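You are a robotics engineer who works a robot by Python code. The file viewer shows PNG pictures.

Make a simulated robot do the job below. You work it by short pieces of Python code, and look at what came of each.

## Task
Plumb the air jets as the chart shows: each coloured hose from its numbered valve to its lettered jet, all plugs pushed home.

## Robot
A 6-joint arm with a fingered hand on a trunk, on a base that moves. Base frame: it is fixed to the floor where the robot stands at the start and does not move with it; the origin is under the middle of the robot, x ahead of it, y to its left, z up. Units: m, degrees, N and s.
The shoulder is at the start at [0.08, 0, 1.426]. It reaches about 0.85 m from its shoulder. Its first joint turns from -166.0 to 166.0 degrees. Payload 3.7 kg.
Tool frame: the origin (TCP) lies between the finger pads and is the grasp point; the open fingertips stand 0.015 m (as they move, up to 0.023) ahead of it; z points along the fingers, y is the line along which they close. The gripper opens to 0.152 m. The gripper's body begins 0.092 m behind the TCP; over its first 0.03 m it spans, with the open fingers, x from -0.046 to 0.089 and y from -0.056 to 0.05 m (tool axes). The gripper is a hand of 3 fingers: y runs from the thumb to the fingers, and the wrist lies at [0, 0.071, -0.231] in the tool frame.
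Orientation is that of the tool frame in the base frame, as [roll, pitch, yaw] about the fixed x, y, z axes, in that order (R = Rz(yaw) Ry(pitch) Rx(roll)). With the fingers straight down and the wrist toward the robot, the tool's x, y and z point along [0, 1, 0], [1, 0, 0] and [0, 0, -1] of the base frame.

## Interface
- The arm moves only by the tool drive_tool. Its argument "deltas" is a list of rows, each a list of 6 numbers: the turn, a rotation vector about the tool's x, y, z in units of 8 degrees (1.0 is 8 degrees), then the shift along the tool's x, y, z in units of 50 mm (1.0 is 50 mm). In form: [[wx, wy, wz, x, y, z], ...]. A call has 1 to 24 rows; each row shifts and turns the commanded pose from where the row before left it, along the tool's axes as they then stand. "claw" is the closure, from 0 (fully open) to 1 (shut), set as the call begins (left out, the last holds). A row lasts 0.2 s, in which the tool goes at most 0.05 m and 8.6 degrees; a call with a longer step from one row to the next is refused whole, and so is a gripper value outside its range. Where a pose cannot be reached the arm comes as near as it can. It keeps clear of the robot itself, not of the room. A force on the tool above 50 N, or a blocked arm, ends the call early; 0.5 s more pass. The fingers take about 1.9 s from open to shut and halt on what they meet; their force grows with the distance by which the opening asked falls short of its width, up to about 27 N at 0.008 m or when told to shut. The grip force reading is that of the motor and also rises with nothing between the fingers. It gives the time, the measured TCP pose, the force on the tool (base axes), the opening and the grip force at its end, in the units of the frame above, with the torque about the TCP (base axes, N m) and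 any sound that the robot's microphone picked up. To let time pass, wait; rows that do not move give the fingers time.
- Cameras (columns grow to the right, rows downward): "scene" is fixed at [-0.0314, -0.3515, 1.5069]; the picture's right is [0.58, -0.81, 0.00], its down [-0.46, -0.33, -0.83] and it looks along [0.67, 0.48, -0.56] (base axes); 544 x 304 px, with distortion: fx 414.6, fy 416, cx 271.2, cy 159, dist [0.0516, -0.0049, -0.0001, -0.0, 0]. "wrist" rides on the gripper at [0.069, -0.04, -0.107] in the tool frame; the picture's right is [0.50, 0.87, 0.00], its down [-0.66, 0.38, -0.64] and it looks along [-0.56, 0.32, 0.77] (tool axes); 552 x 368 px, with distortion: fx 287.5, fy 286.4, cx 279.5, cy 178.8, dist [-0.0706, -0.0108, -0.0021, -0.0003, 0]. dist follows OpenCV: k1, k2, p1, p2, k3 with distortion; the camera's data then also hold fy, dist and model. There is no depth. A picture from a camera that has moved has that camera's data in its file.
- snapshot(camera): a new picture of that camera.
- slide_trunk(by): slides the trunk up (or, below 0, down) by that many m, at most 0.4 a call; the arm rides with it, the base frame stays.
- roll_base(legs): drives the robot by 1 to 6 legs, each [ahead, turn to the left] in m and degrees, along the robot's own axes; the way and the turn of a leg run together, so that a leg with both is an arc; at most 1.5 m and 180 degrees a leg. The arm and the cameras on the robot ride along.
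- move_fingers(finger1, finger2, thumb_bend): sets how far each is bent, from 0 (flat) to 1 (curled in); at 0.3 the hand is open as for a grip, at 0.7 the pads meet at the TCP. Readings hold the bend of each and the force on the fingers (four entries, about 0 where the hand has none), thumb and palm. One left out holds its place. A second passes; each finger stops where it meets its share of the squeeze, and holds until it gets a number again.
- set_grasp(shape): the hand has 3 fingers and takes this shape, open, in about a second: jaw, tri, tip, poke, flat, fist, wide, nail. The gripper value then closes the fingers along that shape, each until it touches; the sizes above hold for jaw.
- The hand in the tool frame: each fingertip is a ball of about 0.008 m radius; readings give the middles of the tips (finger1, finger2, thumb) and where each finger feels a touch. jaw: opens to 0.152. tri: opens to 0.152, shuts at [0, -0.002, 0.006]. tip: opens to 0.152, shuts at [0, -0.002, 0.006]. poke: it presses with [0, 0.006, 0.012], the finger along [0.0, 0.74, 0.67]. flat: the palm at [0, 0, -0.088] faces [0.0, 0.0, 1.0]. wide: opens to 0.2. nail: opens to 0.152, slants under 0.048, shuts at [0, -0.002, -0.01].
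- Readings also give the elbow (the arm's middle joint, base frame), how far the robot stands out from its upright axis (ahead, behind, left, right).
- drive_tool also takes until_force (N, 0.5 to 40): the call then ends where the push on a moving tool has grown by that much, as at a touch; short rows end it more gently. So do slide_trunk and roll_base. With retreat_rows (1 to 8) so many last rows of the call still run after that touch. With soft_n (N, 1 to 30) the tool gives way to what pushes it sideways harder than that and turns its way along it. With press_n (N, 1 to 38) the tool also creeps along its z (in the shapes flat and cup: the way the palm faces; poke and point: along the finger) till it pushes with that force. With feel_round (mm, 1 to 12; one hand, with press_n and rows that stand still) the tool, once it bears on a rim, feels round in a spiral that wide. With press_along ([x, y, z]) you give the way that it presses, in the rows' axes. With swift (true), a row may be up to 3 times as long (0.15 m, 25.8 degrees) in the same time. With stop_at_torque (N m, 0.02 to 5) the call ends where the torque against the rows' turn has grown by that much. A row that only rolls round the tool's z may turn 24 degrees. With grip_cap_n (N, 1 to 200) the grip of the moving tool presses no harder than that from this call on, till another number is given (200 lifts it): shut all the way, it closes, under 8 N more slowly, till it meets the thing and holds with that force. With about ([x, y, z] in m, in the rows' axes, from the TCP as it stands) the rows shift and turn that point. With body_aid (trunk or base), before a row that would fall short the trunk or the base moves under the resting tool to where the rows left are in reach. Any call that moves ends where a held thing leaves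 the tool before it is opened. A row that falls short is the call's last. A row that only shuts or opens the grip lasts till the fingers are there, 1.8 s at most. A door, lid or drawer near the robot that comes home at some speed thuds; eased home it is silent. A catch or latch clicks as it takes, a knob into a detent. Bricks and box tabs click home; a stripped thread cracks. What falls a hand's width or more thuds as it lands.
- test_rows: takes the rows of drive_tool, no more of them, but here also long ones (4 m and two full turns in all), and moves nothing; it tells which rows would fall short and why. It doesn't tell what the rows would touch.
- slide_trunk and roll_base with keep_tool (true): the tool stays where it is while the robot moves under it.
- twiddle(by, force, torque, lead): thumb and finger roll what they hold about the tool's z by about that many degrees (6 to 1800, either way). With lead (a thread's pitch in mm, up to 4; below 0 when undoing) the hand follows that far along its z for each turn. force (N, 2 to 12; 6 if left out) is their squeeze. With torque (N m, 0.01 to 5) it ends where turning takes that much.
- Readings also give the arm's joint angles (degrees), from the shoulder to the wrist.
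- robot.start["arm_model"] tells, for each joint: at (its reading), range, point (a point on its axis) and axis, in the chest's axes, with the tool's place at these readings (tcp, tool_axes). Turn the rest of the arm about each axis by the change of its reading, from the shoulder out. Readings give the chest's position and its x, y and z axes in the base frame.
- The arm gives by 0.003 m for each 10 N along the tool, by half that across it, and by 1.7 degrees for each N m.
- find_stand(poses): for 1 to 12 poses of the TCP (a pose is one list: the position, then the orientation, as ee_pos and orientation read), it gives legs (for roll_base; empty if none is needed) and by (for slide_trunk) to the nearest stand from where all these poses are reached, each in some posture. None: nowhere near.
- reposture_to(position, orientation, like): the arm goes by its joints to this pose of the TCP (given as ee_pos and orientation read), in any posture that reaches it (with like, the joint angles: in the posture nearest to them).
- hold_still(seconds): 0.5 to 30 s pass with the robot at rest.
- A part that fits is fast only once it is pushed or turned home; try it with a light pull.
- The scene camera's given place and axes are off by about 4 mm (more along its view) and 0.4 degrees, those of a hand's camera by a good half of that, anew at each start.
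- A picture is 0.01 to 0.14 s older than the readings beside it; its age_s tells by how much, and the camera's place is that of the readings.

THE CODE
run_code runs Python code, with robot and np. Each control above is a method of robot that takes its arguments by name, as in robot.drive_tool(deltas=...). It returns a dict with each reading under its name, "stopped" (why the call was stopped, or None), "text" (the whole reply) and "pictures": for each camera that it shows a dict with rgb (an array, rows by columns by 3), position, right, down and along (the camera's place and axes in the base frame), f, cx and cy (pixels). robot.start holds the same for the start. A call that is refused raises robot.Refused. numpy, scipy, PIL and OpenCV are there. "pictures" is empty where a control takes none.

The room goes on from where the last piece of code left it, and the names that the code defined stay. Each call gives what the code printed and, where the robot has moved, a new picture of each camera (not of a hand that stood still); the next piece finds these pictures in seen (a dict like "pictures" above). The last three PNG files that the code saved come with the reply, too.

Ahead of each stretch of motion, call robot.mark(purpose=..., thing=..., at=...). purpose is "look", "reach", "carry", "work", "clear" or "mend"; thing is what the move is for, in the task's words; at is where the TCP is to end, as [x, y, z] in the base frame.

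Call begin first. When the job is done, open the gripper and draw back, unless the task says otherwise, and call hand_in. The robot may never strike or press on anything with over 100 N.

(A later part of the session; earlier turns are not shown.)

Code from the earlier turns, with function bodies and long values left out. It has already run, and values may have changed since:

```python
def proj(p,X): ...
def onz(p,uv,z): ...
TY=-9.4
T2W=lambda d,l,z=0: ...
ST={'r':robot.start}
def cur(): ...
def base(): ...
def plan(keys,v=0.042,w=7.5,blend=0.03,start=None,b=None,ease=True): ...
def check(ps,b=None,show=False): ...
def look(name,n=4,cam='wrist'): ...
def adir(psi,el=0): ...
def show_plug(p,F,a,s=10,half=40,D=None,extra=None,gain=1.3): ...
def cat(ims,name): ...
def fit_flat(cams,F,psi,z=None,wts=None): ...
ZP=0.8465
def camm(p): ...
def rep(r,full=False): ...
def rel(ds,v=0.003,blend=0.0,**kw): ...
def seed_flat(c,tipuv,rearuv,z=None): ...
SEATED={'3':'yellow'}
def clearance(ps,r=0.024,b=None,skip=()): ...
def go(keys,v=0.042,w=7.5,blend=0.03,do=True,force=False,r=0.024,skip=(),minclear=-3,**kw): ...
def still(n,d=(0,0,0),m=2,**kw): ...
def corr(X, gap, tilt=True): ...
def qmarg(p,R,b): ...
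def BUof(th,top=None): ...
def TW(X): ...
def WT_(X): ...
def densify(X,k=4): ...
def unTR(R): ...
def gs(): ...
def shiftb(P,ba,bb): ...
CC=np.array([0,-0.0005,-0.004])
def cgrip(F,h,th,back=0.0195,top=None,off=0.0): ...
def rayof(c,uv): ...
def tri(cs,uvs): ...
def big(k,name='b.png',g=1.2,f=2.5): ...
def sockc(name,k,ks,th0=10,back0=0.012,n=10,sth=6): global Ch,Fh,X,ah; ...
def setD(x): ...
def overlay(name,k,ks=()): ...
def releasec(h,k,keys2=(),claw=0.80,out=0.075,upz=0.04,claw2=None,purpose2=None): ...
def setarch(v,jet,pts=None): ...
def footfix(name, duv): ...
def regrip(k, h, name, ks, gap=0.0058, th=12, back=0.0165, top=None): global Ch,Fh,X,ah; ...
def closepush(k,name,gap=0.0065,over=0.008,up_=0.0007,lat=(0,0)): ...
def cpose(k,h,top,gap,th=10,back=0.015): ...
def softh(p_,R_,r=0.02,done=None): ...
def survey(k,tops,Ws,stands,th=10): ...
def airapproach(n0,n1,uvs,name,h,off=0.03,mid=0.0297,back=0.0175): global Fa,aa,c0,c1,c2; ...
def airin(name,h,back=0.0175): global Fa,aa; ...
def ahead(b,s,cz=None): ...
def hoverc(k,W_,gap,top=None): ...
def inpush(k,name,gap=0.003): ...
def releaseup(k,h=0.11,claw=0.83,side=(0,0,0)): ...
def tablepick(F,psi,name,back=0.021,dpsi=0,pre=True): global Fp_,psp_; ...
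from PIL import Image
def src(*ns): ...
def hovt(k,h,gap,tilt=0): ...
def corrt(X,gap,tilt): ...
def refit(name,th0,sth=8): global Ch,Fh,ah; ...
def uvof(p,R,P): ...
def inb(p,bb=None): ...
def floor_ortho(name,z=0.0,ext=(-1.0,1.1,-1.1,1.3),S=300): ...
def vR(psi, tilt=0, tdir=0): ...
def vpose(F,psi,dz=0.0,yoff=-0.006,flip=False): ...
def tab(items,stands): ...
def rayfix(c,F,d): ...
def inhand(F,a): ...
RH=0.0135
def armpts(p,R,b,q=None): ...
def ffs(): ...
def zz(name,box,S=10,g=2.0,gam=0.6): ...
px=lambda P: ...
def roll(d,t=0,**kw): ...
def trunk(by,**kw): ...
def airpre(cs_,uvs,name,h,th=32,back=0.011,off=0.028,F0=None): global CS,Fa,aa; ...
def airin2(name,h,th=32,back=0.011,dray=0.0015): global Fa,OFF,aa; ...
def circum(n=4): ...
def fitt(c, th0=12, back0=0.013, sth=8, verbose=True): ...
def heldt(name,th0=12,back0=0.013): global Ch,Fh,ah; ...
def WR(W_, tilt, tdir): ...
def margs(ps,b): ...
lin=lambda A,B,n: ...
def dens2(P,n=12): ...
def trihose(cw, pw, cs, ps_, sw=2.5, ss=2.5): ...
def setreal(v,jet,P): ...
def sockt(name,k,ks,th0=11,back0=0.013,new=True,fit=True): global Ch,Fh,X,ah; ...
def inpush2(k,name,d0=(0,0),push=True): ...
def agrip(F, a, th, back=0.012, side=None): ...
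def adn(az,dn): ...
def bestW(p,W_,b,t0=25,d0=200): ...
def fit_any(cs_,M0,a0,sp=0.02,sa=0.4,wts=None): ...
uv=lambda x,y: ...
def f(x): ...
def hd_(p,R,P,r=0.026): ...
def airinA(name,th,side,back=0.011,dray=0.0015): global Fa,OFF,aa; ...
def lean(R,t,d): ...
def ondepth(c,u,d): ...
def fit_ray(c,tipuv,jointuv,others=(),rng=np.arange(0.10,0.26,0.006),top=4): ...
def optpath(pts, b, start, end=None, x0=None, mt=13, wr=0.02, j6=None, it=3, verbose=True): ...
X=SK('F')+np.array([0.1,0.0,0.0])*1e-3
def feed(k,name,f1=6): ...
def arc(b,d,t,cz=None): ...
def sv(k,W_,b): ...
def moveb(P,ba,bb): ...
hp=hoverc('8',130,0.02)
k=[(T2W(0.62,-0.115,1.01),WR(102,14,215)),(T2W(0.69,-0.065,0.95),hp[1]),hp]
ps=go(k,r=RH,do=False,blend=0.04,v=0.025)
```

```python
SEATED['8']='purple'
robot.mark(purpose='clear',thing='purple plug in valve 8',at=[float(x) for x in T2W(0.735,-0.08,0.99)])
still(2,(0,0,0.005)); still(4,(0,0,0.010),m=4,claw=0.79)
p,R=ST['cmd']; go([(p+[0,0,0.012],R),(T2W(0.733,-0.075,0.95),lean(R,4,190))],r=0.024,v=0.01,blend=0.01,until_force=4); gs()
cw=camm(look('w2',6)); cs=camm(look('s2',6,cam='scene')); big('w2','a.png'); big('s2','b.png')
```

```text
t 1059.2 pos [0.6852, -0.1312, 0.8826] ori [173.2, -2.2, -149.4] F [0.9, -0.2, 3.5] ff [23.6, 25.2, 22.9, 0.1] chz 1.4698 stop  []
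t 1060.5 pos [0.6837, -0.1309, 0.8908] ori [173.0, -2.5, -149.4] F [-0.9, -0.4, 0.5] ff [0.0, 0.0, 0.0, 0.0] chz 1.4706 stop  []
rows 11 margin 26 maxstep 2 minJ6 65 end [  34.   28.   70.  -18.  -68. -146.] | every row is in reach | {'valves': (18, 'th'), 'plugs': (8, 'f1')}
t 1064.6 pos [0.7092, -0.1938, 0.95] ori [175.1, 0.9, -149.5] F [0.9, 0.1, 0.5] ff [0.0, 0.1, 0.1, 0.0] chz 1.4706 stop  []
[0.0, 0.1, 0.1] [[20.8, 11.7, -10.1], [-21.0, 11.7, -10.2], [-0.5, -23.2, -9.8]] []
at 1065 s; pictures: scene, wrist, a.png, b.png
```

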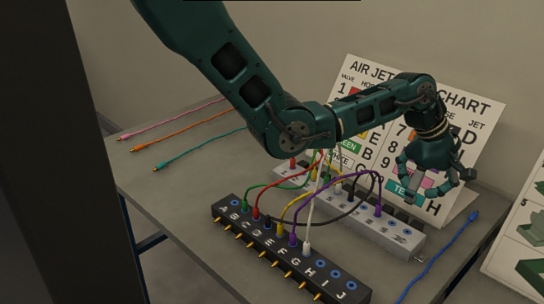

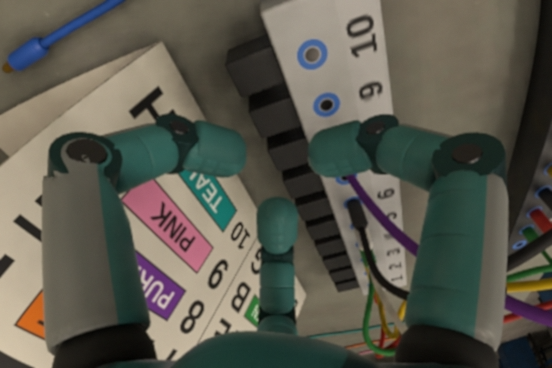

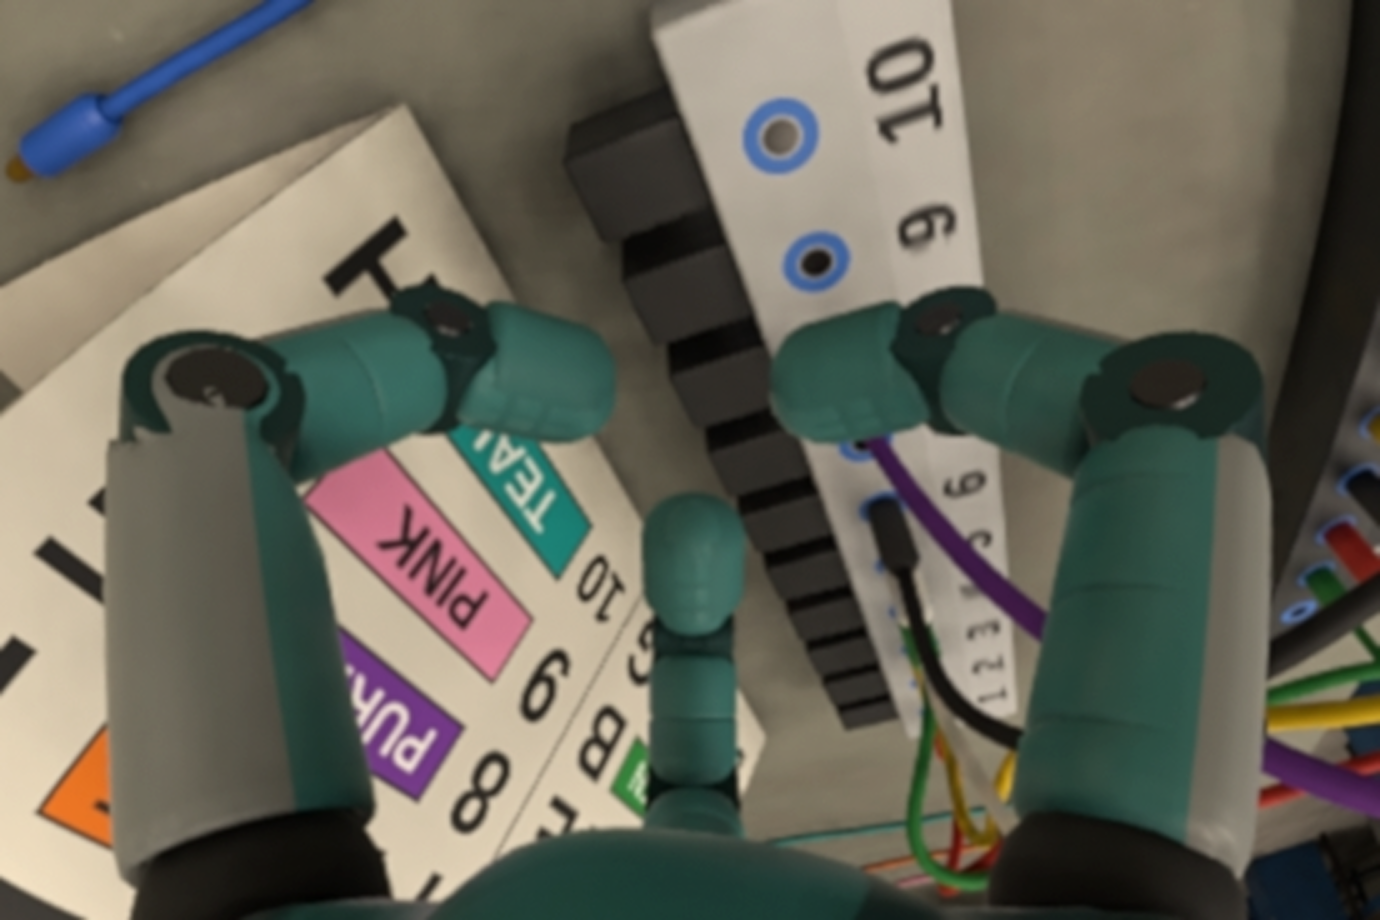

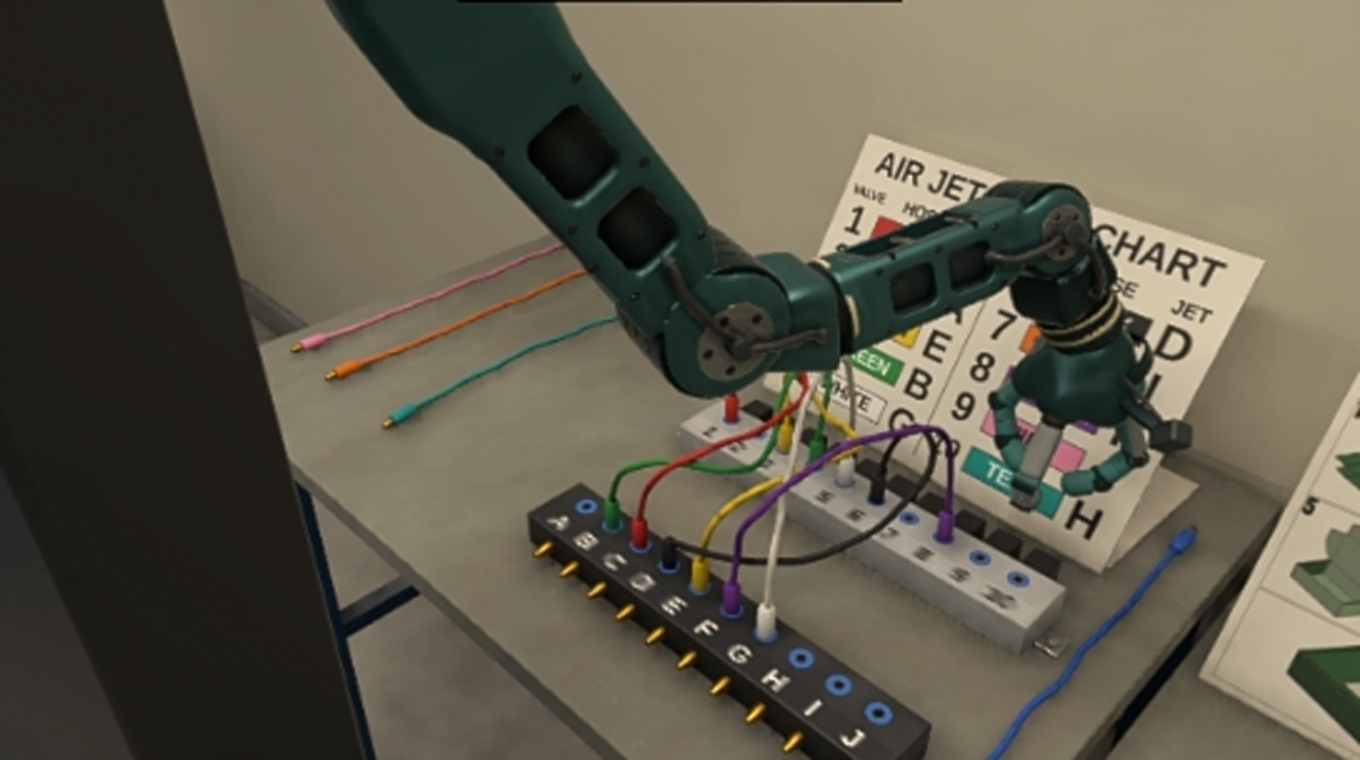

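```python
bV=base(); Fb=T2W(0.412,-0.162,ZP); psb=180+TY; SF=T2W(-1,0,1)
ah=BUof(9,'th')[0]; Fh=CC+ah*0.013
items=[('pinch',vpose(Fb,psb,yoff=-0.007)),('pinch+6',vpose(Fb+[0,0,0.06],psb,yoff=-0.007)),('over',vpose(T2W(0.245,-0.162,0.83),psb,yoff=-0.007)),('air40',agrip(T2W(0.26,-0.162,0.78),adn(180,40),29,side=SF)[:2]),('air55',agrip(T2W(0.27,-0.162,0.76),adn(180,55),29,side=SF)[:2]),
 ('A150',hoverc('A',150,-0.013)),('A150+',hoverc('A',150,0.05)),('A120',hoverc('A',120,0.0)),('A240',hoverc('A',240,0.0))]
for t,cz in ((-0.16,1.47),(-0.2,1.47),(-0.25,1.47),(-0.2,1.42),(-0.25,1.42)):
    b=ahead(bV,t,cz); print(t,cz,[(n,int(qmarg(*P,b)[0]),None if qmarg(*P,b)[1] is None else int(qmarg(*P,b)[1][5])) for n,P in items])
for t in (-0.2,-0.25,-0.29): print(t,[(h,int(qmarg(*cgrip(T2W(0.315,0.235,0.585),h,32,0.012)[:2],ahead(bV,t,1.255))[0])) for h in (150,180,210)])
print([(n,clearance([P],0.026,ahead(bV,-0.22,1.45))) for n,P in items[:5]])
```

```text
-0.16 1.47 [('pinch', 26, -105), ('pinch+6', 25, -114), ('over', 10, -123), ('air40', -99, None), ('air55', 20, -34), ('A150', 39, -117), ('A150+', 27, -124), ('A120', 24, -91), ('A240', 33, 138)]
-0.2 1.47 [('pinch', 32, -100), ('pinch+6', 31, -110), ('over', 11, -115), ('air40', -99, None), ('air55', 5, -25), ('A150', 45, -116), ('A150+', 32, -123), ('A120', 29, -89), ('A240', 35, 136)]
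-0.25 1.47 [('pinch', 38, -93), ('pinch+6', 35, -104), ('over', 14, -107), ('air40', -99, None), ('air55', -99, None), ('A150', 19, -111), ('A150+', 39, -120), ('A120', 7, -80), ('A240', 31, 131)]
-0.2 1.42 [('pinch', 31, -108), ('pinch+6', 26, -116), ('over', 10, -122), ('air40', 3, -29), ('air55', 5, -36), ('A150', 34, -122), ('A150+', 23, -127), ('A120', 19, -95), ('A240', 31, 140)]
-0.25 1.42 [('pinch', 37, -102), ('pinch+6', 27, -111), ('over', 13, -114), ('air40', -99, None), ('air55', 8, -29), ('A150', 40, -119), ('A150+', 30, -125), ('A120', 28, -91), ('A240', 34, 137)]
-0.2 [(150, 17), (180, 12), (210, 10)]
-0.25 [(150, 25), (180, 20), (210, 18)]
-0.29 [(150, 33), (180, 28), (210, 26)]
[('pinch', {'table': (3, 'f1'), 'jets': (-11, 'f2')}), ('pinch+6', {'jets': (31, 'f2')}), ('over', {'table': (33, 'f2')}), ('air40', {'table': (17, 'f1')}), ('air55', {'table': (24, 'f1')})]
at 1065 s; pictures: none, as the robot has not moved
```

```python
def vp2(F,psi,dW=0,yoff=-0.007,bk=0.012,dz=0.0):
    R_=vR(psi+dW); p_=F-adir(psi)*bk-R_@np.array([0,yoff,0]); p_[2]=F[2]-0.005+dz; return p_,R_
for dW in (-10,-15,-20,-25): print(dW,clearance([vp2(Fb,psb,dW)],0.024,ahead(bV,-0.22,1.45)),clearance([vp2(Fb,psb,dW)],0.0135,ahead(bV,-0.22,1.45)))
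for t in (-0.18,-0.22,-0.25):
  for cz in (1.40,1.36,1.32,1.28):
    b=ahead(bV,t,cz); o=[]
    for n,P in [('pinch',vp2(Fb,psb,-18)),('pinch+6',vp2(Fb,psb,-18,dz=0.06)),('over',vp2(T2W(0.245,-0.162,0.83),psb,-18))]+items[3:5]:
        m,q=qmarg(*P,b); o.append((n,int(m),None if q is None else np.round(q).astype(int).tolist() if n=='air40' else ''))
    print(t,cz,o)
```

```text
-10 {'table': (3, 'f1'), 'jets': (-1, 'f2')} {'table': (3, 'f1'), 'jets': (1, 'f2')}
-15 {'table': (3, 'f1'), 'jets': (4, 'f2')} {'table': (3, 'f1'), 'jets': (5, 'f2')}
-20 {'table': (3, 'f1'), 'jets': (9, 'f2')} {'table': (3, 'f1'), 'jets': (10, 'f2')}
-25 {'table': (3, 'f1'), 'jets': (14, 'f2')} {'table': (3, 'f1'), 'jets': (15, 'f2')}
-0.18 1.4 [('pinch', 23, ''), ('pinch+6', 13, ''), ('over', 11, ''), ('air40', -5, [50, 22, 49, -35, -121, -39]), ('air55', 0, '')]
-0.18 1.36 [('pinch', 16, ''), ('pinch+6', 7, ''), ('over', 11, ''), ('air40', -14, [50, 18, 64, -41, -130, -47]), ('air55', -7, '')]
-0.18 1.32 [('pinch', 10, ''), ('pinch+6', 1, ''), ('over', 12, ''), ('air40', -21, [50, 16, 75, -47, -137, -57]), ('air55', -14, '')]
-0.18 1.28 [('pinch', 4, ''), ('pinch+6', -3, ''), ('over', 10, ''), ('air40', -27, [50, 16, 84, -55, -142, -67]), ('air55', -21, '')]
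-0.22 1.4 [('pinch', 23, ''), ('pinch+6', 13, ''), ('over', 13, ''), ('air40', -2, [45, 30, 34, -30, -117, -31]), ('air55', 0, '')]
-0.22 1.36 [('pinch', 17, ''), ('pinch+6', 7, ''), ('over', 14, ''), ('air40', -14, [45, 24, 54, -35, -129, -40]), ('air55', -8, '')]
-0.22 1.32 [('pinch', 10, ''), ('pinch+6', 2, ''), ('over', 14, ''), ('air40', -22, [45, 22, 67, -41, -138, -49]), ('air55', -16, '')]
-0.22 1.28 [('pinch', 5, ''), ('pinch+6', -2, ''), ('over', 7, ''), ('air40', -29, [45, 21, 76, -49, -144, -59]), ('air55', -23, '')]
-0.25 1.4 [('pinch', 24, ''), ('pinch+6', 14, ''), ('over', 16, ''), ('air40', -99, None), ('air55', 2, '')]
-0.25 1.36 [('pinch', 17, ''), ('pinch+6', 8, ''), ('over', 16, ''), ('air40', -12, [43, 30, 44, -31, -127, -34]), ('air55', -8, '')]
-0.25 1.32 [('pinch', 11, ''), ('pinch+6', 3, ''), ('over', 12, ''), ('air40', -22, [43, 26, 59, -37, -137, -43]), ('air55', -16, '')]
-0.25 1.28 [('pinch', 5, ''), ('pinch+6', -1, ''), ('over', 5, ''), ('air40', -29, [43, 25, 70, -44, -144, -53]), ('air55', -23, '')]
at 1065 s; pictures: none, as the robot has not moved
```

```python
b1=ahead(bV,-0.17); hv_=vp2(Fb,psb,-18,dz=0.045)
k1=[(T2W(0.66,-0.125,0.985),WR(85,6,190))]
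ps=go(k1,r=0.024,do=False); print([int(qmarg(p,R,bV)[0]) for p,R in ps])
st=shiftb(k1[-1],bV,b1); ps=plan([hv_],start=st,b=b1); print(check(ps,b1),clearance(ps,0.024,b1))
robot.mark(purpose='reach',thing='blue hose',at=[float(x) for x in vp2(Fb,psb,-18)[0]])
go(k1,r=0.024); roll(-0.17); go([hv_],r=0.024,v=0.03)
c=camm(look('b0',8)); big('b0','a.png'); print(proj(c,Fb)*2.5)
```

```text
rows 8 margin 25 maxstep 5 minJ6 68 end [  39.   20.   89.  -34.  -90. -113.] | every row is in reach | {}
[26, 29, 34, 39, 36, 32, 29, 26, 25]
rows 5 margin 25 maxstep 5 minJ6 87 end [ 39.  14.  78. -40. -87. -95.] {'jets': (23, 'f2')}
rows 8 margin 25 maxstep 5 minJ6 68 end [  39.   20.   89.  -34.  -90. -113.] | every row is in reach | {}
t 1066.4 pos [0.6291, -0.2281, 0.9846] ori [178.6, 6.2, 165.5] F [-0.1, 0.3, -0.5] ff [0.0, 0.0, 0.0, 0.0] chz 1.4706 stop  []
t 1068.4 pos [0.4563, -0.2478, 0.9855] ori [178.6, 6.2, 165.3] F [0.6, -0.3, -0.2] ff [0.0, 0.0, 0.0, 0.0] chz 1.4708 stop  []
rows 6 margin 25 maxstep 4 minJ6 87 end [ 38.  14.  77. -40. -87. -95.] | every row is in reach | {'jets': (23, 'f2')}
t 1070.0 pos [0.3973, -0.221, 0.8857] ori [-179.7, -0.1, 152.5] F [-0.1, 0.9, 0.1] ff [0.0, 0.0, 0.0, 0.0] chz 1.47 stop  []
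[665.7192 243.6819]
at 1070 s; pictures: scene, wrist, a.png
```

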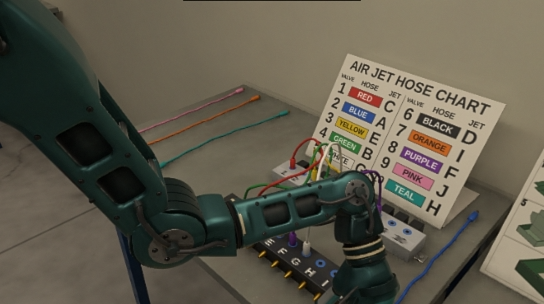

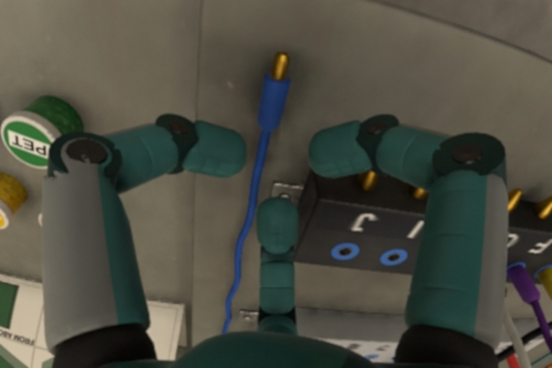

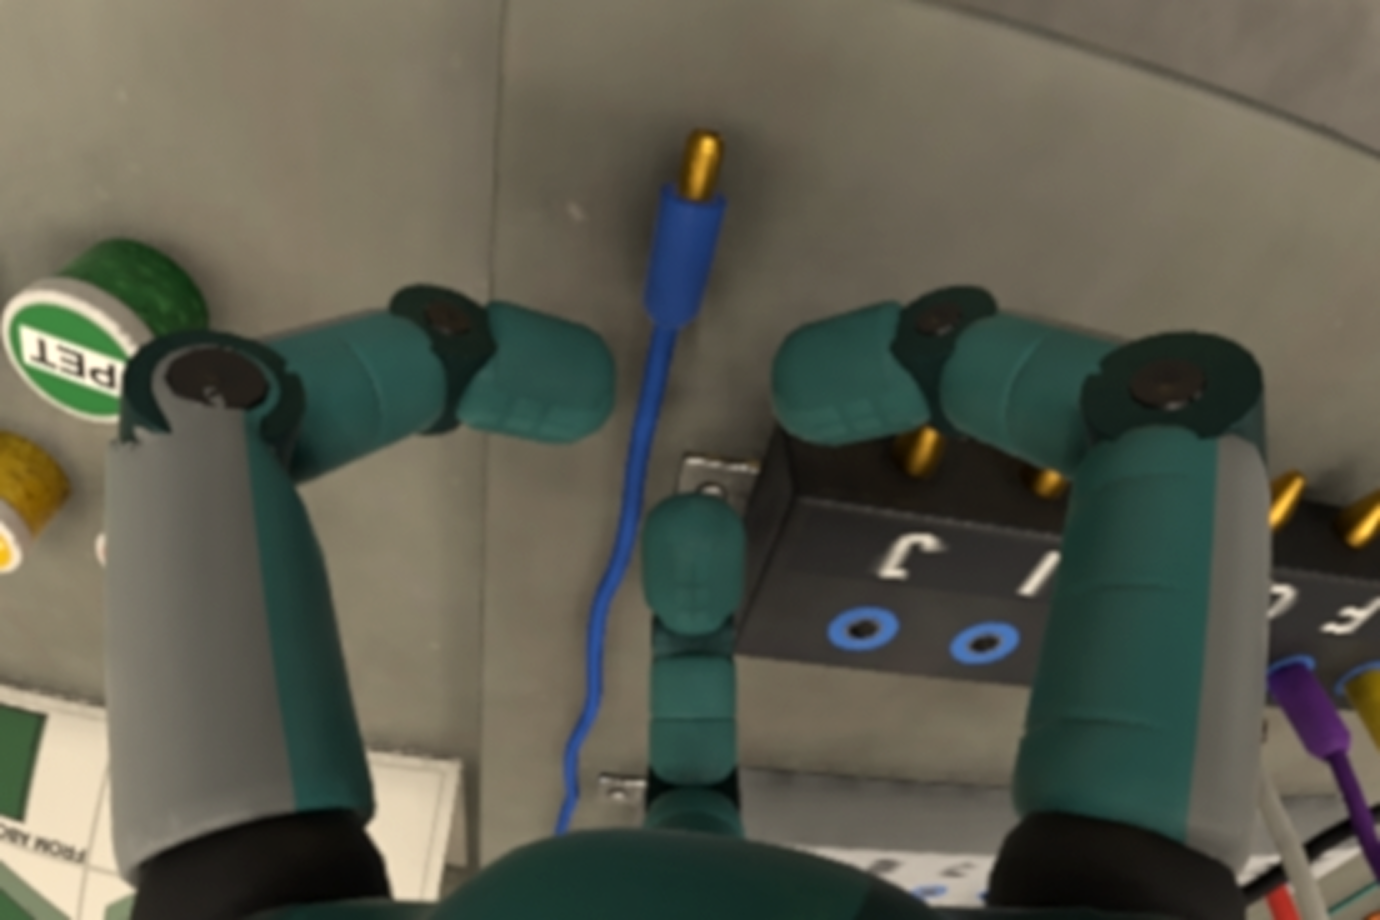

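```python
Fb,psb,sc=seed_flat(c,uv(706,132),uv(668,325)); print(np.round(WT_(Fb),4),psb-TY,sc); print('PET',np.round(WT_(onz(c,uv(150,290),0.845)),3), 'edge',np.round(WT_(onz(c,uv(1130,58),0.8395)),3))
P=vp2(Fb,psb,-12); print(clearance([P],0.024))
def pinch(F,psi,dW,name):
    P=vp2(F,psi,dW); e=(ST['cmd'][0]-cur()[0])*[1,1,0]
    go([(P[0]+e+[0,0,0.016],P[1])],r=0.024,v=0.02); c=camm(look(name,6)); F2,psi2,sc=fit_flat([c],F,psi); print('hover',np.round(WT_(F2),4),round(psi2-TY,1),round(sc,2))
    P2=vp2(F2,psi,dW); e=(P2[0]-cur()[0])*[1,1,0]; print('corr',np.round(e*1e3,1))
    if sc<1.2 or np.linalg.norm(e)>0.006: return None
    rel([e+[0,0,-0.004],e+[0,0,-0.022]],v=0.004,until_force=2.5); still(8,(0,0,0.0),claw=1.0,grip_cap_n=9); gs()
    look(name+'g',6); Image.fromarray(zz(name+'g',(180,90,380,260),5,1.4,0.8)).save('a.png'); return F2,psi2
if clearance([P],0.024).get('jets',(99,))[0]>5: print(pinch(Fb,psb,-12,'b1'))
```

```text
[ 0.4002 -0.1583  0.8465] 179.62295336844468 2.022079379585313
PET [ 0.448 -0.282  0.845] edge [ 0.355 -0.079  0.84 ]
{'table': (3, 'f1'), 'jets': (-2, 'f2')}
at 1070 s; pictures: none, as the robot has not moved
```

```python
for dW in (-15,-18,-21,-24): print(dW,clearance([vp2(Fb,psb,dW)],0.024))
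dW=next(d for d in (-18,-21,-24) if clearance([vp2(Fb,psb,d)],0.024).get('jets',(99,))[0]>=5); print(dW,pinch(Fb,psb,dW,'b1'))
```

```text
-15 {'table': (3, 'f1'), 'jets': (1, 'f2')}
-18 {'table': (3, 'f1'), 'jets': (4, 'f2')}
-21 {'table': (3, 'f1'), 'jets': (7, 'f2')}
-24 {'table': (3, 'f1'), 'jets': (10, 'f2')}
rows 2 margin 29 maxstep 3 minJ6 84 end [ 39.  13.  72. -40. -84. -89.] | every row is in reach | {'table': (19, 'f1'), 'jets': (11, 'f2')}
t 1070.8 pos [0.3834, -0.2191, 0.8565] ori [-179.8, -0.2, 149.4] F [-0.2, -0.5, 0.3] ff [0.0, 0.0, 0.1, 0.0] chz 1.47 stop  []
hover [ 0.3996 -0.1589  0.8465] 179.5 1.87
corr [ 0.3  1.  -0. ]
t 1072.7 pos [0.3838, -0.2189, 0.8392] ori [-179.8, -0.2, 149.4] F [-0.4, 0.9, -0.3] ff [0.0, 0.4, 0.1, 0.1] chz 1.47 stop stopped in row 6: the force on the tool changed by as much a []
t 1075.0 pos [0.3837, -0.2188, 0.839] ori [-179.8, -0.3, 149.4] F [0.1, 1.2, 0.0] ff [4.6, 3.6, 7.2, 0.0] chz 1.47 stop  ['mean force: [-0.04, 0.0, 0.43]']
[4.6, 3.6, 7.2] [[9.1, 5.1, -11.0], [-11.9, 7.0, -10.4], [0.2, -18.6, -10.2]] [[8.0, -1.2, -10.5], [-9.7, 0.8, -11.5], [0.8, -13.4, -9.3]]
-21 (array([ 0.3683, -0.222 ,  0.8465]), np.float64(170.1221261221024))
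at 1075 s; pictures: scene, wrist, a.png
```

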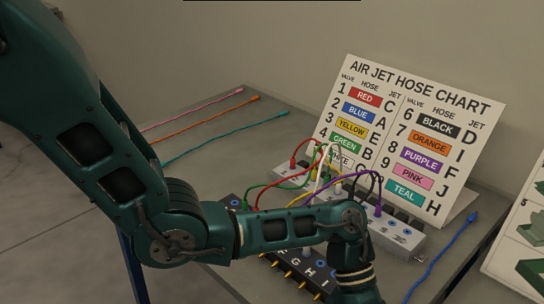

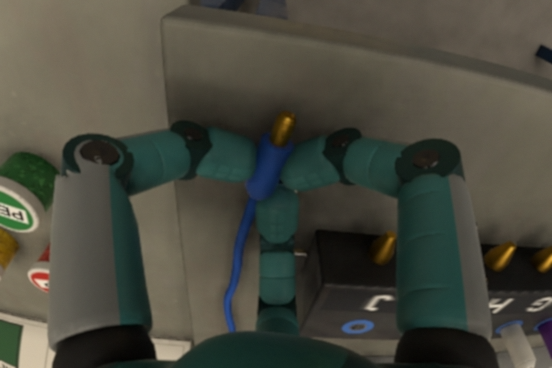

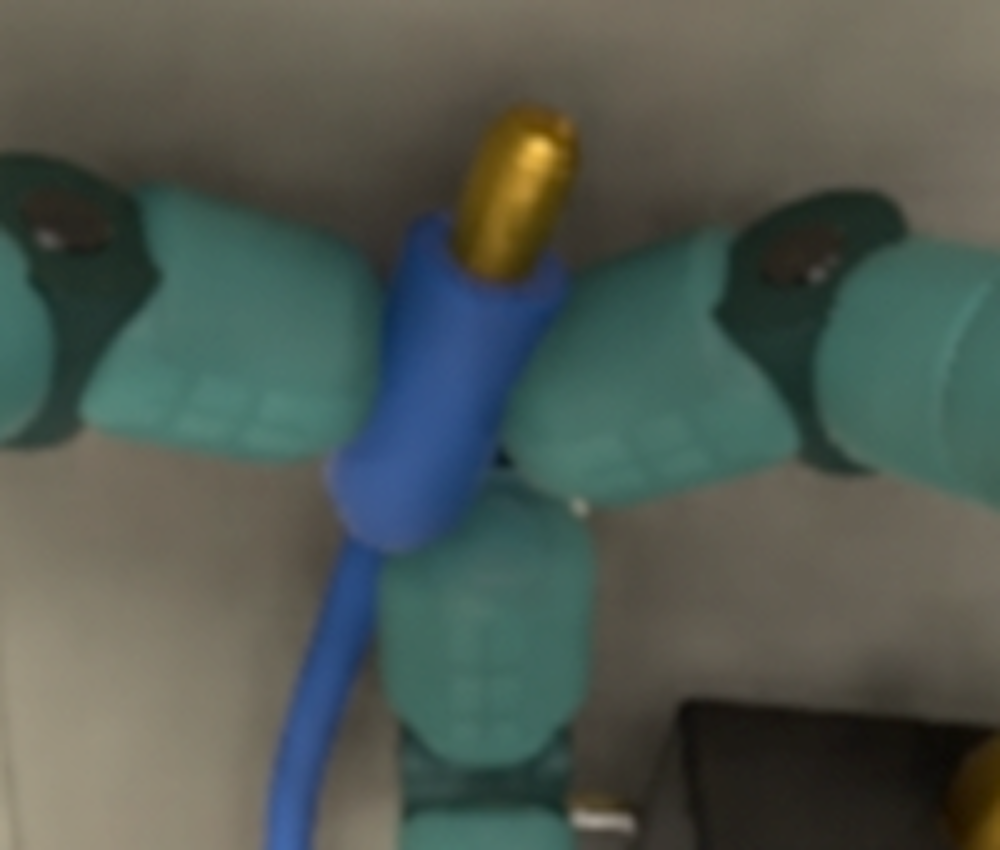

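```python
FT=np.array([0.013,-0.0065,-0.010])
def ppose(Ft_,az,dn,flip=False):
    x=adn(az,dn); y=np.cross([0,0,-1.],adir(az+TY)); R_=np.array([x,y,np.cross(x,y)]).T
    return Ft_-R_@FT,R_
b0=base()
for dn in (0,20,30,40,50,60):
    P=ppose(T2W(0.268,-0.158,0.765),180,dn); print(dn,qmarg(*P,b0),clearance([P],0.026))
for dn,th in ((45,33),(50,33),(55,33),(60,30)):
    P=agrip(T2W(0.27,-0.158,0.755),adn(180,dn),th,side=SF)[:2]; print(dn,th,qmarg(*P,b0),clearance([P],0.026))
```

```text
0 (np.float64(14.949092292120783), array([  53.8433,   -4.8913,   70.1453,  -43.386 ,  -46.2141, -103.8956])) {'table': (5, 'f2')}
20 (np.float64(13.315946293504124), array([  69.7559,  -12.3679,   74.7421,  -24.7567,  -20.8656, -118.1531])) {'table': (14, 'f2')}
30 (np.float64(2.587725530359421), array([  80.4237,  -13.4087,   71.7017,   27.2371,  -11.2799, -169.4123])) {'table': (25, 'f2')}
40 (np.float64(18.914037365774337), array([ 92.0337, -12.19  ,  64.8261,  86.4275, -20.1647, 130.9645])) {'table': (33, 'f2')}
50 (np.float64(20.62698457706533), array([103.1763,  -8.1879,  52.9664, 101.6215, -35.8464, 114.0983])) {}
60 (np.float64(16.96922373070784), array([112.5344,   1.557 ,  28.9692, 109.9946, -52.77  , 100.7545])) {}
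45 33 (-99, None) {'table': (16, 'palm')}
50 33 (np.float64(15.804706536834722), array([ 53.7031,  23.5719,  27.8047, -27.6327, -90.9148, -29.6922])) {'table': (23, 'f1')}
55 33 (np.float64(21.85687522060391), array([ 55.8718,  16.0614,  43.471 , -26.3741, -93.1431, -34.8973])) {'table': (27, 'f1')}
60 30 (np.float64(21.933347580581326), array([ 56.8803,  13.8319,  47.8532, -25.7934, -93.0667, -36.572 ])) {'table': (28, 'f1')}
at 1075 s; pictures: none, as the robot has not moved
```

```python
p,R=ST['cmd']
k=[(p+T2W(-0.008,0,0.012),R),ppose(T2W(0.30,-0.158,0.853),175,3),ppose(T2W(0.238,-0.158,0.808),178,17)]
ps=go(k,r=0.0135,do=False,blend=0.02,v=0.025,minclear=-5); print([int(qmarg(p_,R_,b0)[0]) for p_,R_ in ps])
robot.mark(purpose='carry',thing='blue hose end to the table edge',at=[float(x) for x in k[-1][0]])
go(k,r=0.0135,blend=0.02,v=0.025,claw=1.0,grip_cap_n=14); gs()
look('b2',6); big('b2','a.png',g=1.4); look('s2',6,cam='scene'); big('s2','b.png')
```

```text
rows 9 margin 32 maxstep 11 minJ6 32 end [  74.  -18.   91.  -17.  -32. -130.] | every row is in reach | {'table': (8, 'f2'), 'jets': (10, 'f2')}
[31, 29, 24, 20, 16, 13, 10, 10, 11, 12]
rows 9 margin 32 maxstep 11 minJ6 32 end [  74.  -18.   91.  -17.  -32. -130.] | every row is in reach | {'table': (8, 'f2'), 'jets': (10, 'f2')}
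t 1077.2 pos [0.2268, -0.1911, 0.8025] ori [180.0, 17.2, 168.6] F [0.6, -0.6, 0.3] ff [7.2, 5.9, 10.7, 0.1] chz 1.47 stop  []
[7.2, 5.9, 10.7] [[7.8, 4.2, -11.4], [-10.6, 6.9, -11.1], [0.1, -19.3, -9.0]] [[6.8, -0.8, -10.1], [-8.3, 1.5, -10.1], [0.8, -13.6, -9.8]]
at 1077 s; pictures: scene, wrist, a.png, b.png
```

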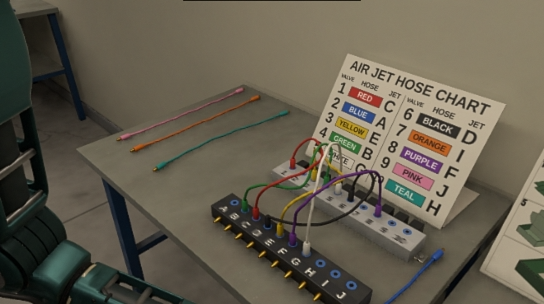

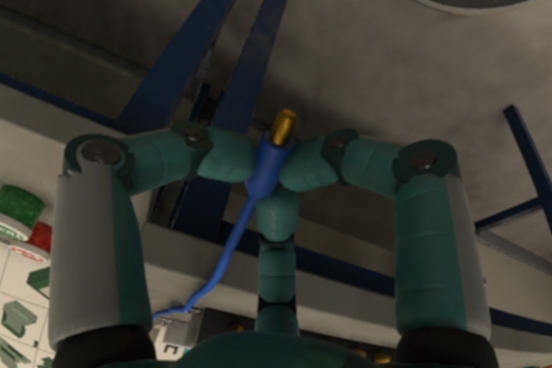

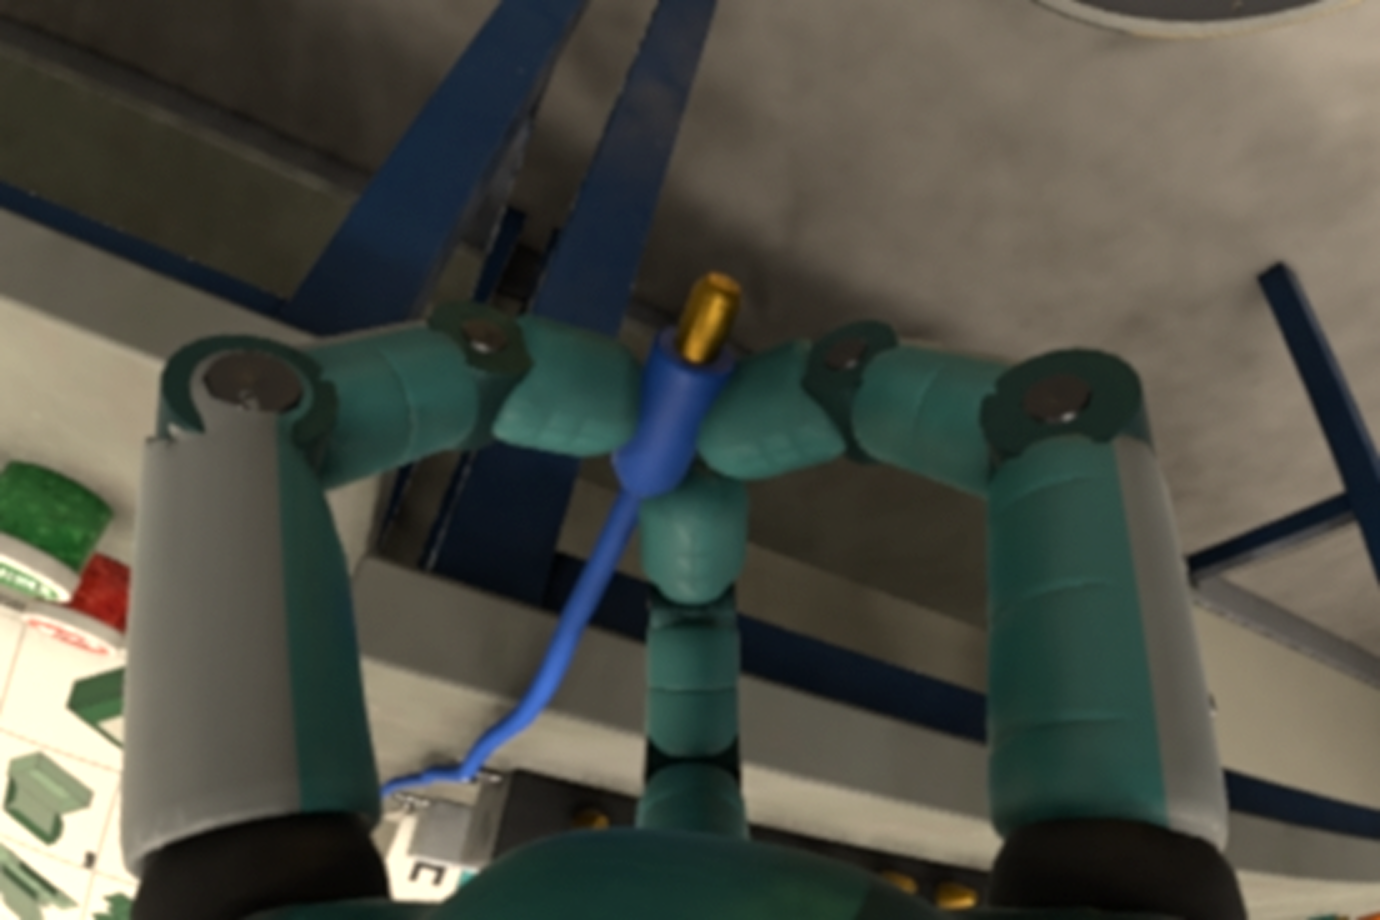

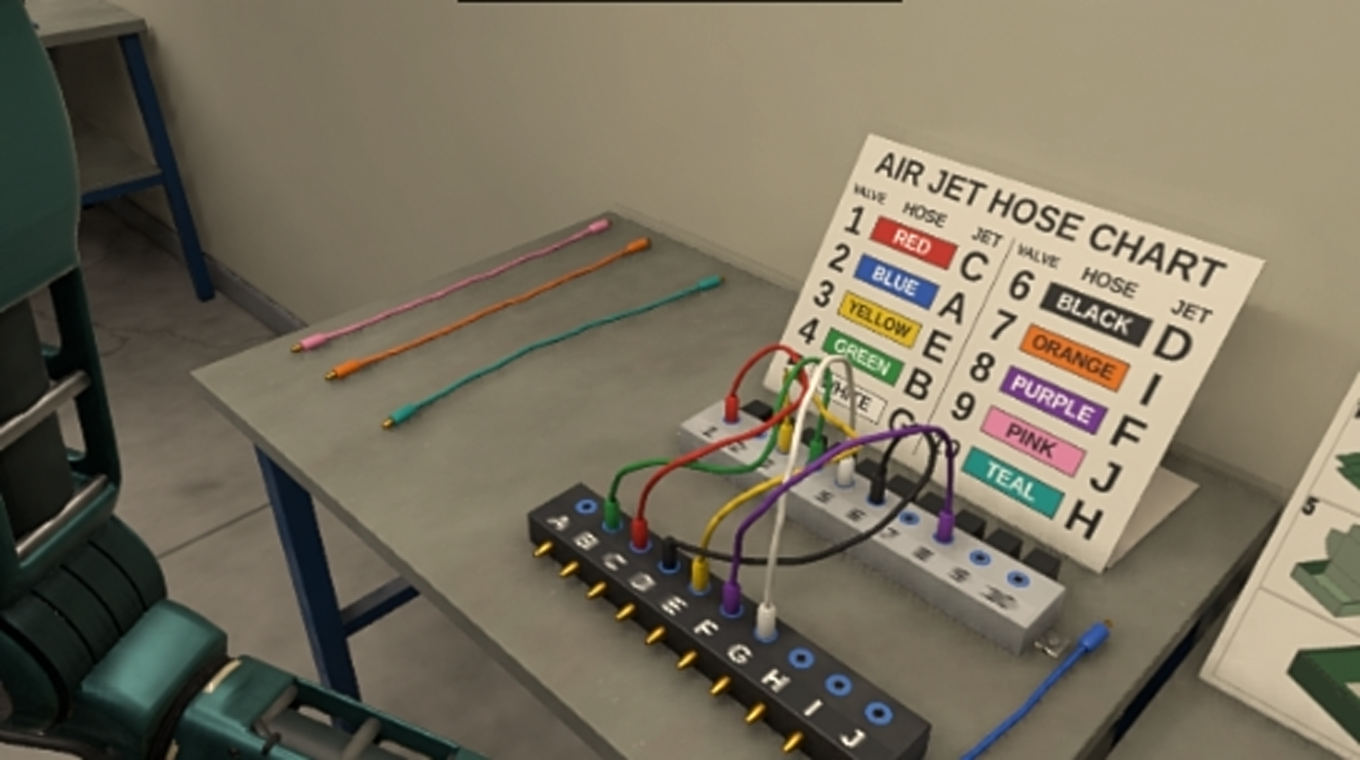

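```python
robot.mark(purpose='reach',thing='blue plug, end-on',at=[float(x) for x in T2W(0.275,-0.158,0.76)])
still(5,claw=0.77); rep(robot.hold_still(seconds=1.5))
c0=camm(look('b3',8)); big('b3','a.png',g=1.6); look('s2',6,cam='scene'); Image.fromarray(zz('s2',(360,220,480,304),6,1.3,0.9)).save('b.png')
```

```text
t 1078.9 pos [0.228, -0.1913, 0.803] ori [180.0, 17.1, 168.6] F [0.7, 0.7, -0.4] ff [0.0, 0.1, 0.0, 0.1] chz 1.47 stop  ['mean force: [-0.03, -0.11, -0.09]']
t 1080.4 pos [0.228, -0.1913, 0.8029] ori [180.0, 17.1, 168.6] F [0.4, 0.6, 0.0] ff [0.0, 0.1, 0.0, 0.0] chz 1.47 stop  ['mean force: [-0.17, 0.06, 0.07]']
at 1081 s; pictures: scene, wrist, a.png, b.png
```

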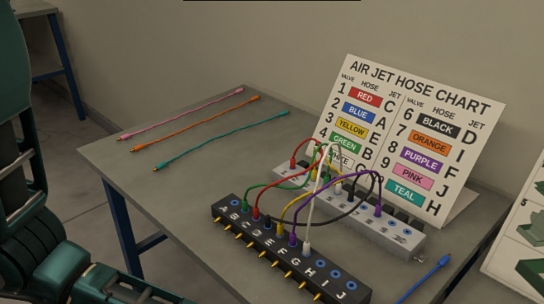

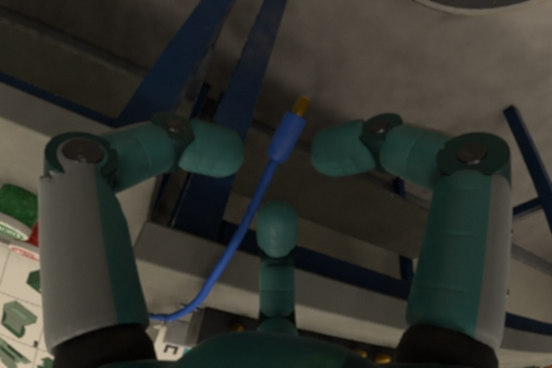

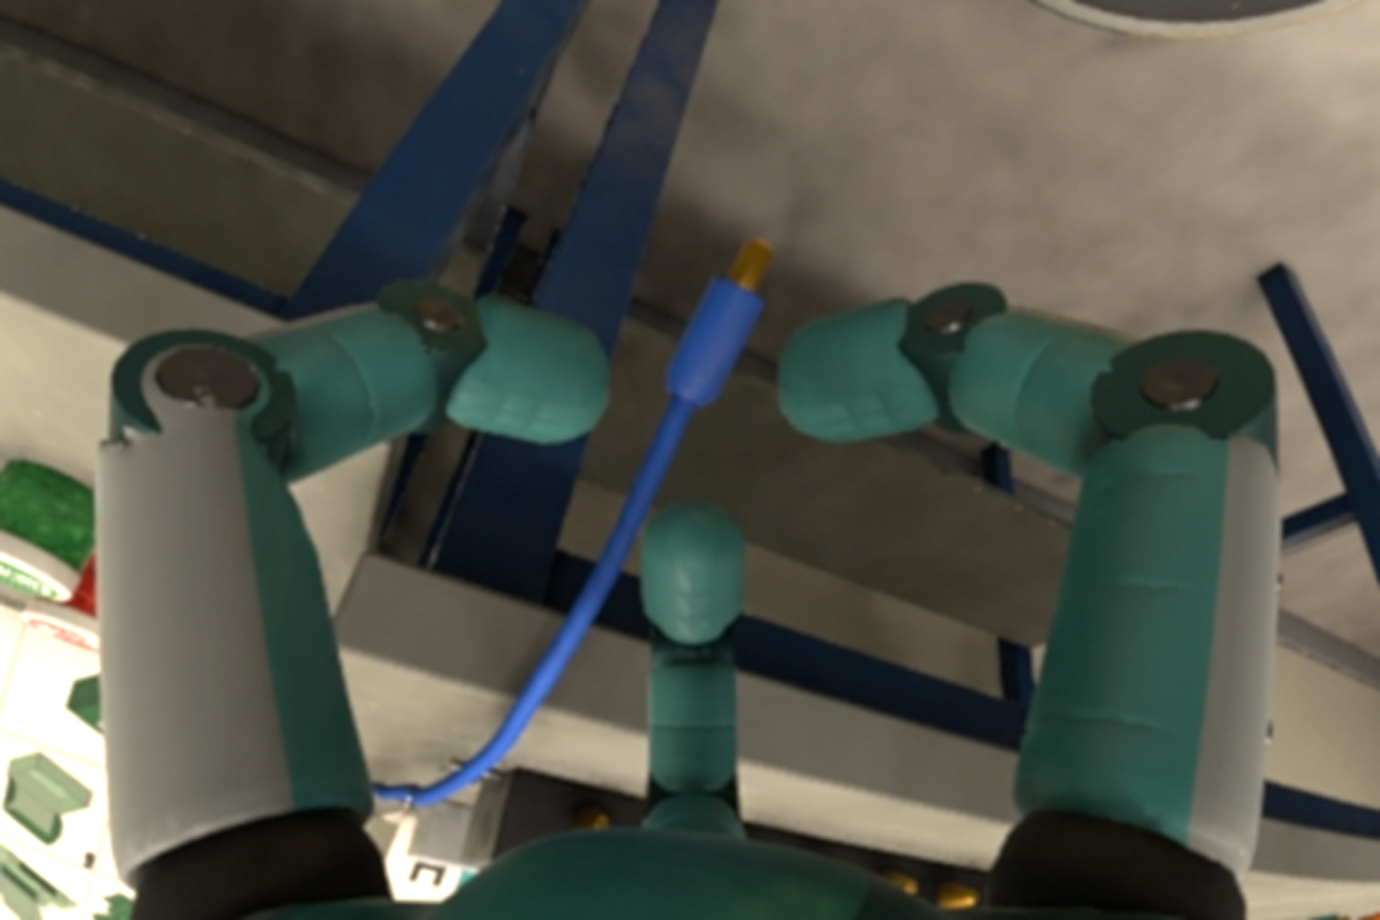

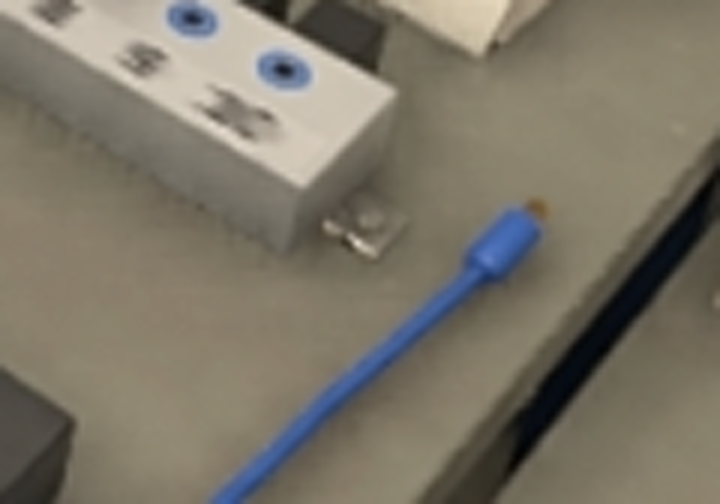

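```python
F1,a1=fit_ray(c0,uv(760,241),uv(688,400),rng=np.arange(0.12,0.22,0.005)); Image.fromarray(show_plug(c0,F1,a1,s=6,half=50,gain=2)).save('a.png')
def onlat(c,u,l):
    o,r=rayof(c,u); n=T2W(0,1,0); return o+r*(l-o@n)/(r@n)
print([np.round(WT_(onlat(c0,u_,-0.158)),3).tolist() for u_ in (uv(760,241),uv(688,400),uv(620,550),uv(530,705),uv(480,770))])
for th in (25,30,35):
    P=agrip(F1,a1,th,side=SF)[:2]; print(th,unTR(P[1]),[(cz,int(qmarg(*P,ahead(b0,0,cz))[0])) for cz in (1.47,1.45,1.43,1.41)],clearance([P],0.026))
```

```text
F [ 0.2628 -0.1435  0.7575] az -174 dn 18 sc [np.float64(2.11)]
F [ 0.2631 -0.1434  0.7572] az -174 dn 18 sc [np.float64(2.11)]
F [ 0.2704 -0.14    0.7471] az 173 dn 55 sc [np.float64(2.13)]
F [ 0.2623 -0.1437  0.7582] az -174 dn 17 sc [np.float64(2.11)]
[[0.221, -0.158, 0.792], [0.24, -0.158, 0.812], [0.259, -0.158, 0.832], [0.296, -0.158, 0.852], [0.331, -0.158, 0.861]]
25 [160.2  79.9 -17.1] [(1.47, -99), (1.45, 16), (1.43, 8), (1.41, 2)] {'table': (17, 'palm')}
30 [144.9  84.4 -32.2] [(1.47, 18), (1.45, 15), (1.43, 8), (1.41, 3)] {'table': (23, 'f1')}
35 [ 81.3  87.  -95.7] [(1.47, 22), (1.45, 15), (1.43, 10), (1.41, 5)] {'table': (26, 'f1')}
at 1081 s; pictures: a.png
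```

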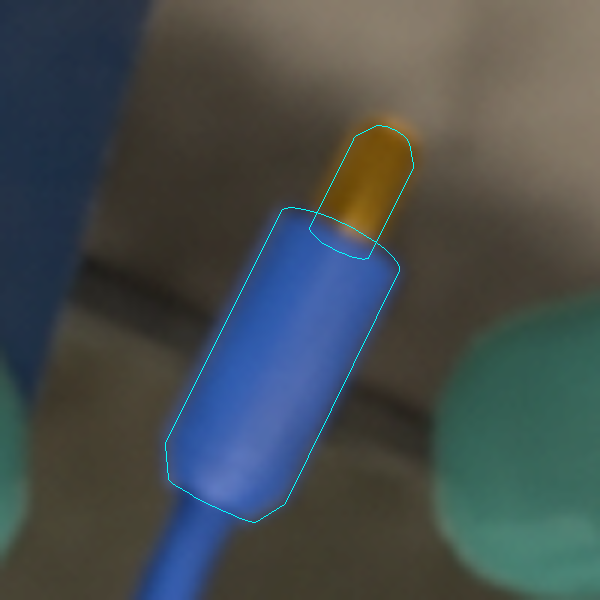

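```python
Fa=T2W(0.267,-0.142,0.751); aa=adn(176,48); pk=agrip(Fa,aa,32,0.012,SF); uu=SF-aa*(SF@aa); uu/=np.linalg.norm(uu)
HP=TW(densify(np.array([WT_(Fa+aa*0.013),WT_(Fa-aa*0.031),(0.32,-0.152,0.812),(0.355,-0.158,0.845),(0.40,-0.16,0.858)]),6))
k=[(T2W(0.245,-0.145,0.835),WR(55,4,180)),(pk[0]+uu*0.062,WR(10,6,0)),(pk[0]+uu*0.04,pk[1])]
ps=go(k,r=0.027,do=False,blend=0.025,v=0.03); print([int(qmarg(p_,R_,b0)[0]) for p_,R_ in ps]); print([hd_(p_,R_,HP,0.027)[0] for p_,R_ in ps]); print(unTR(pk[1]),qmarg(*pk[:2],b0))
```

```text
rows 14 margin 10 maxstep 12 minJ6 32 end [  55.   13.   50.  -29. -105.  -37.] | every row is in reach | {}
[12, 11, 10, 9, 9, 10, 11, 12, 14, 15, 16, 13, 11, 10, 10]
[31, 31, 32, 34, 35, 35, 35, 35, 36, 37, 40, 42, 42, 33, 30]
[167.5  79.9 -10.8] (-99, None)
at 1083 s; pictures: scene, wrist
```

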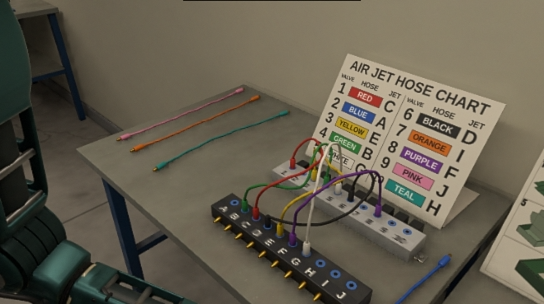

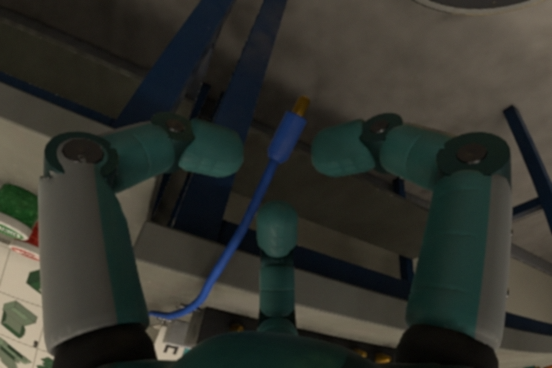

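```python
go(k,r=0.027,blend=0.025,v=0.03); c1=camm(look('b4',8)); big('b4','b.png',g=1.6)
F2,a2=fit_any([c0,c1],Fa-aa*0.015,aa,sp=0.01,sa=0.3); cat([show_plug(c_,F2,a2,s=5,half=50,gain=2) for c_ in (c0,c1)],'a.png')
```

```text
rows 14 margin 10 maxstep 12 minJ6 32 end [  55.   13.   50.  -29. -105.  -37.] | every row is in reach | {}
t 1086.3 pos [0.2209, -0.1802, 0.7814] ori [-169.8, -1.6, 78.3] F [-0.3, -0.1, 0.7] ff [0.0, 0.0, 0.0, 0.1] chz 1.47 stop  []
F [ 0.2671 -0.1415  0.7506] az 176 dn 53 sc [np.float64(2.08), np.float64(1.91)]
at 1086 s; pictures: scene, wrist, b.png, a.png
```

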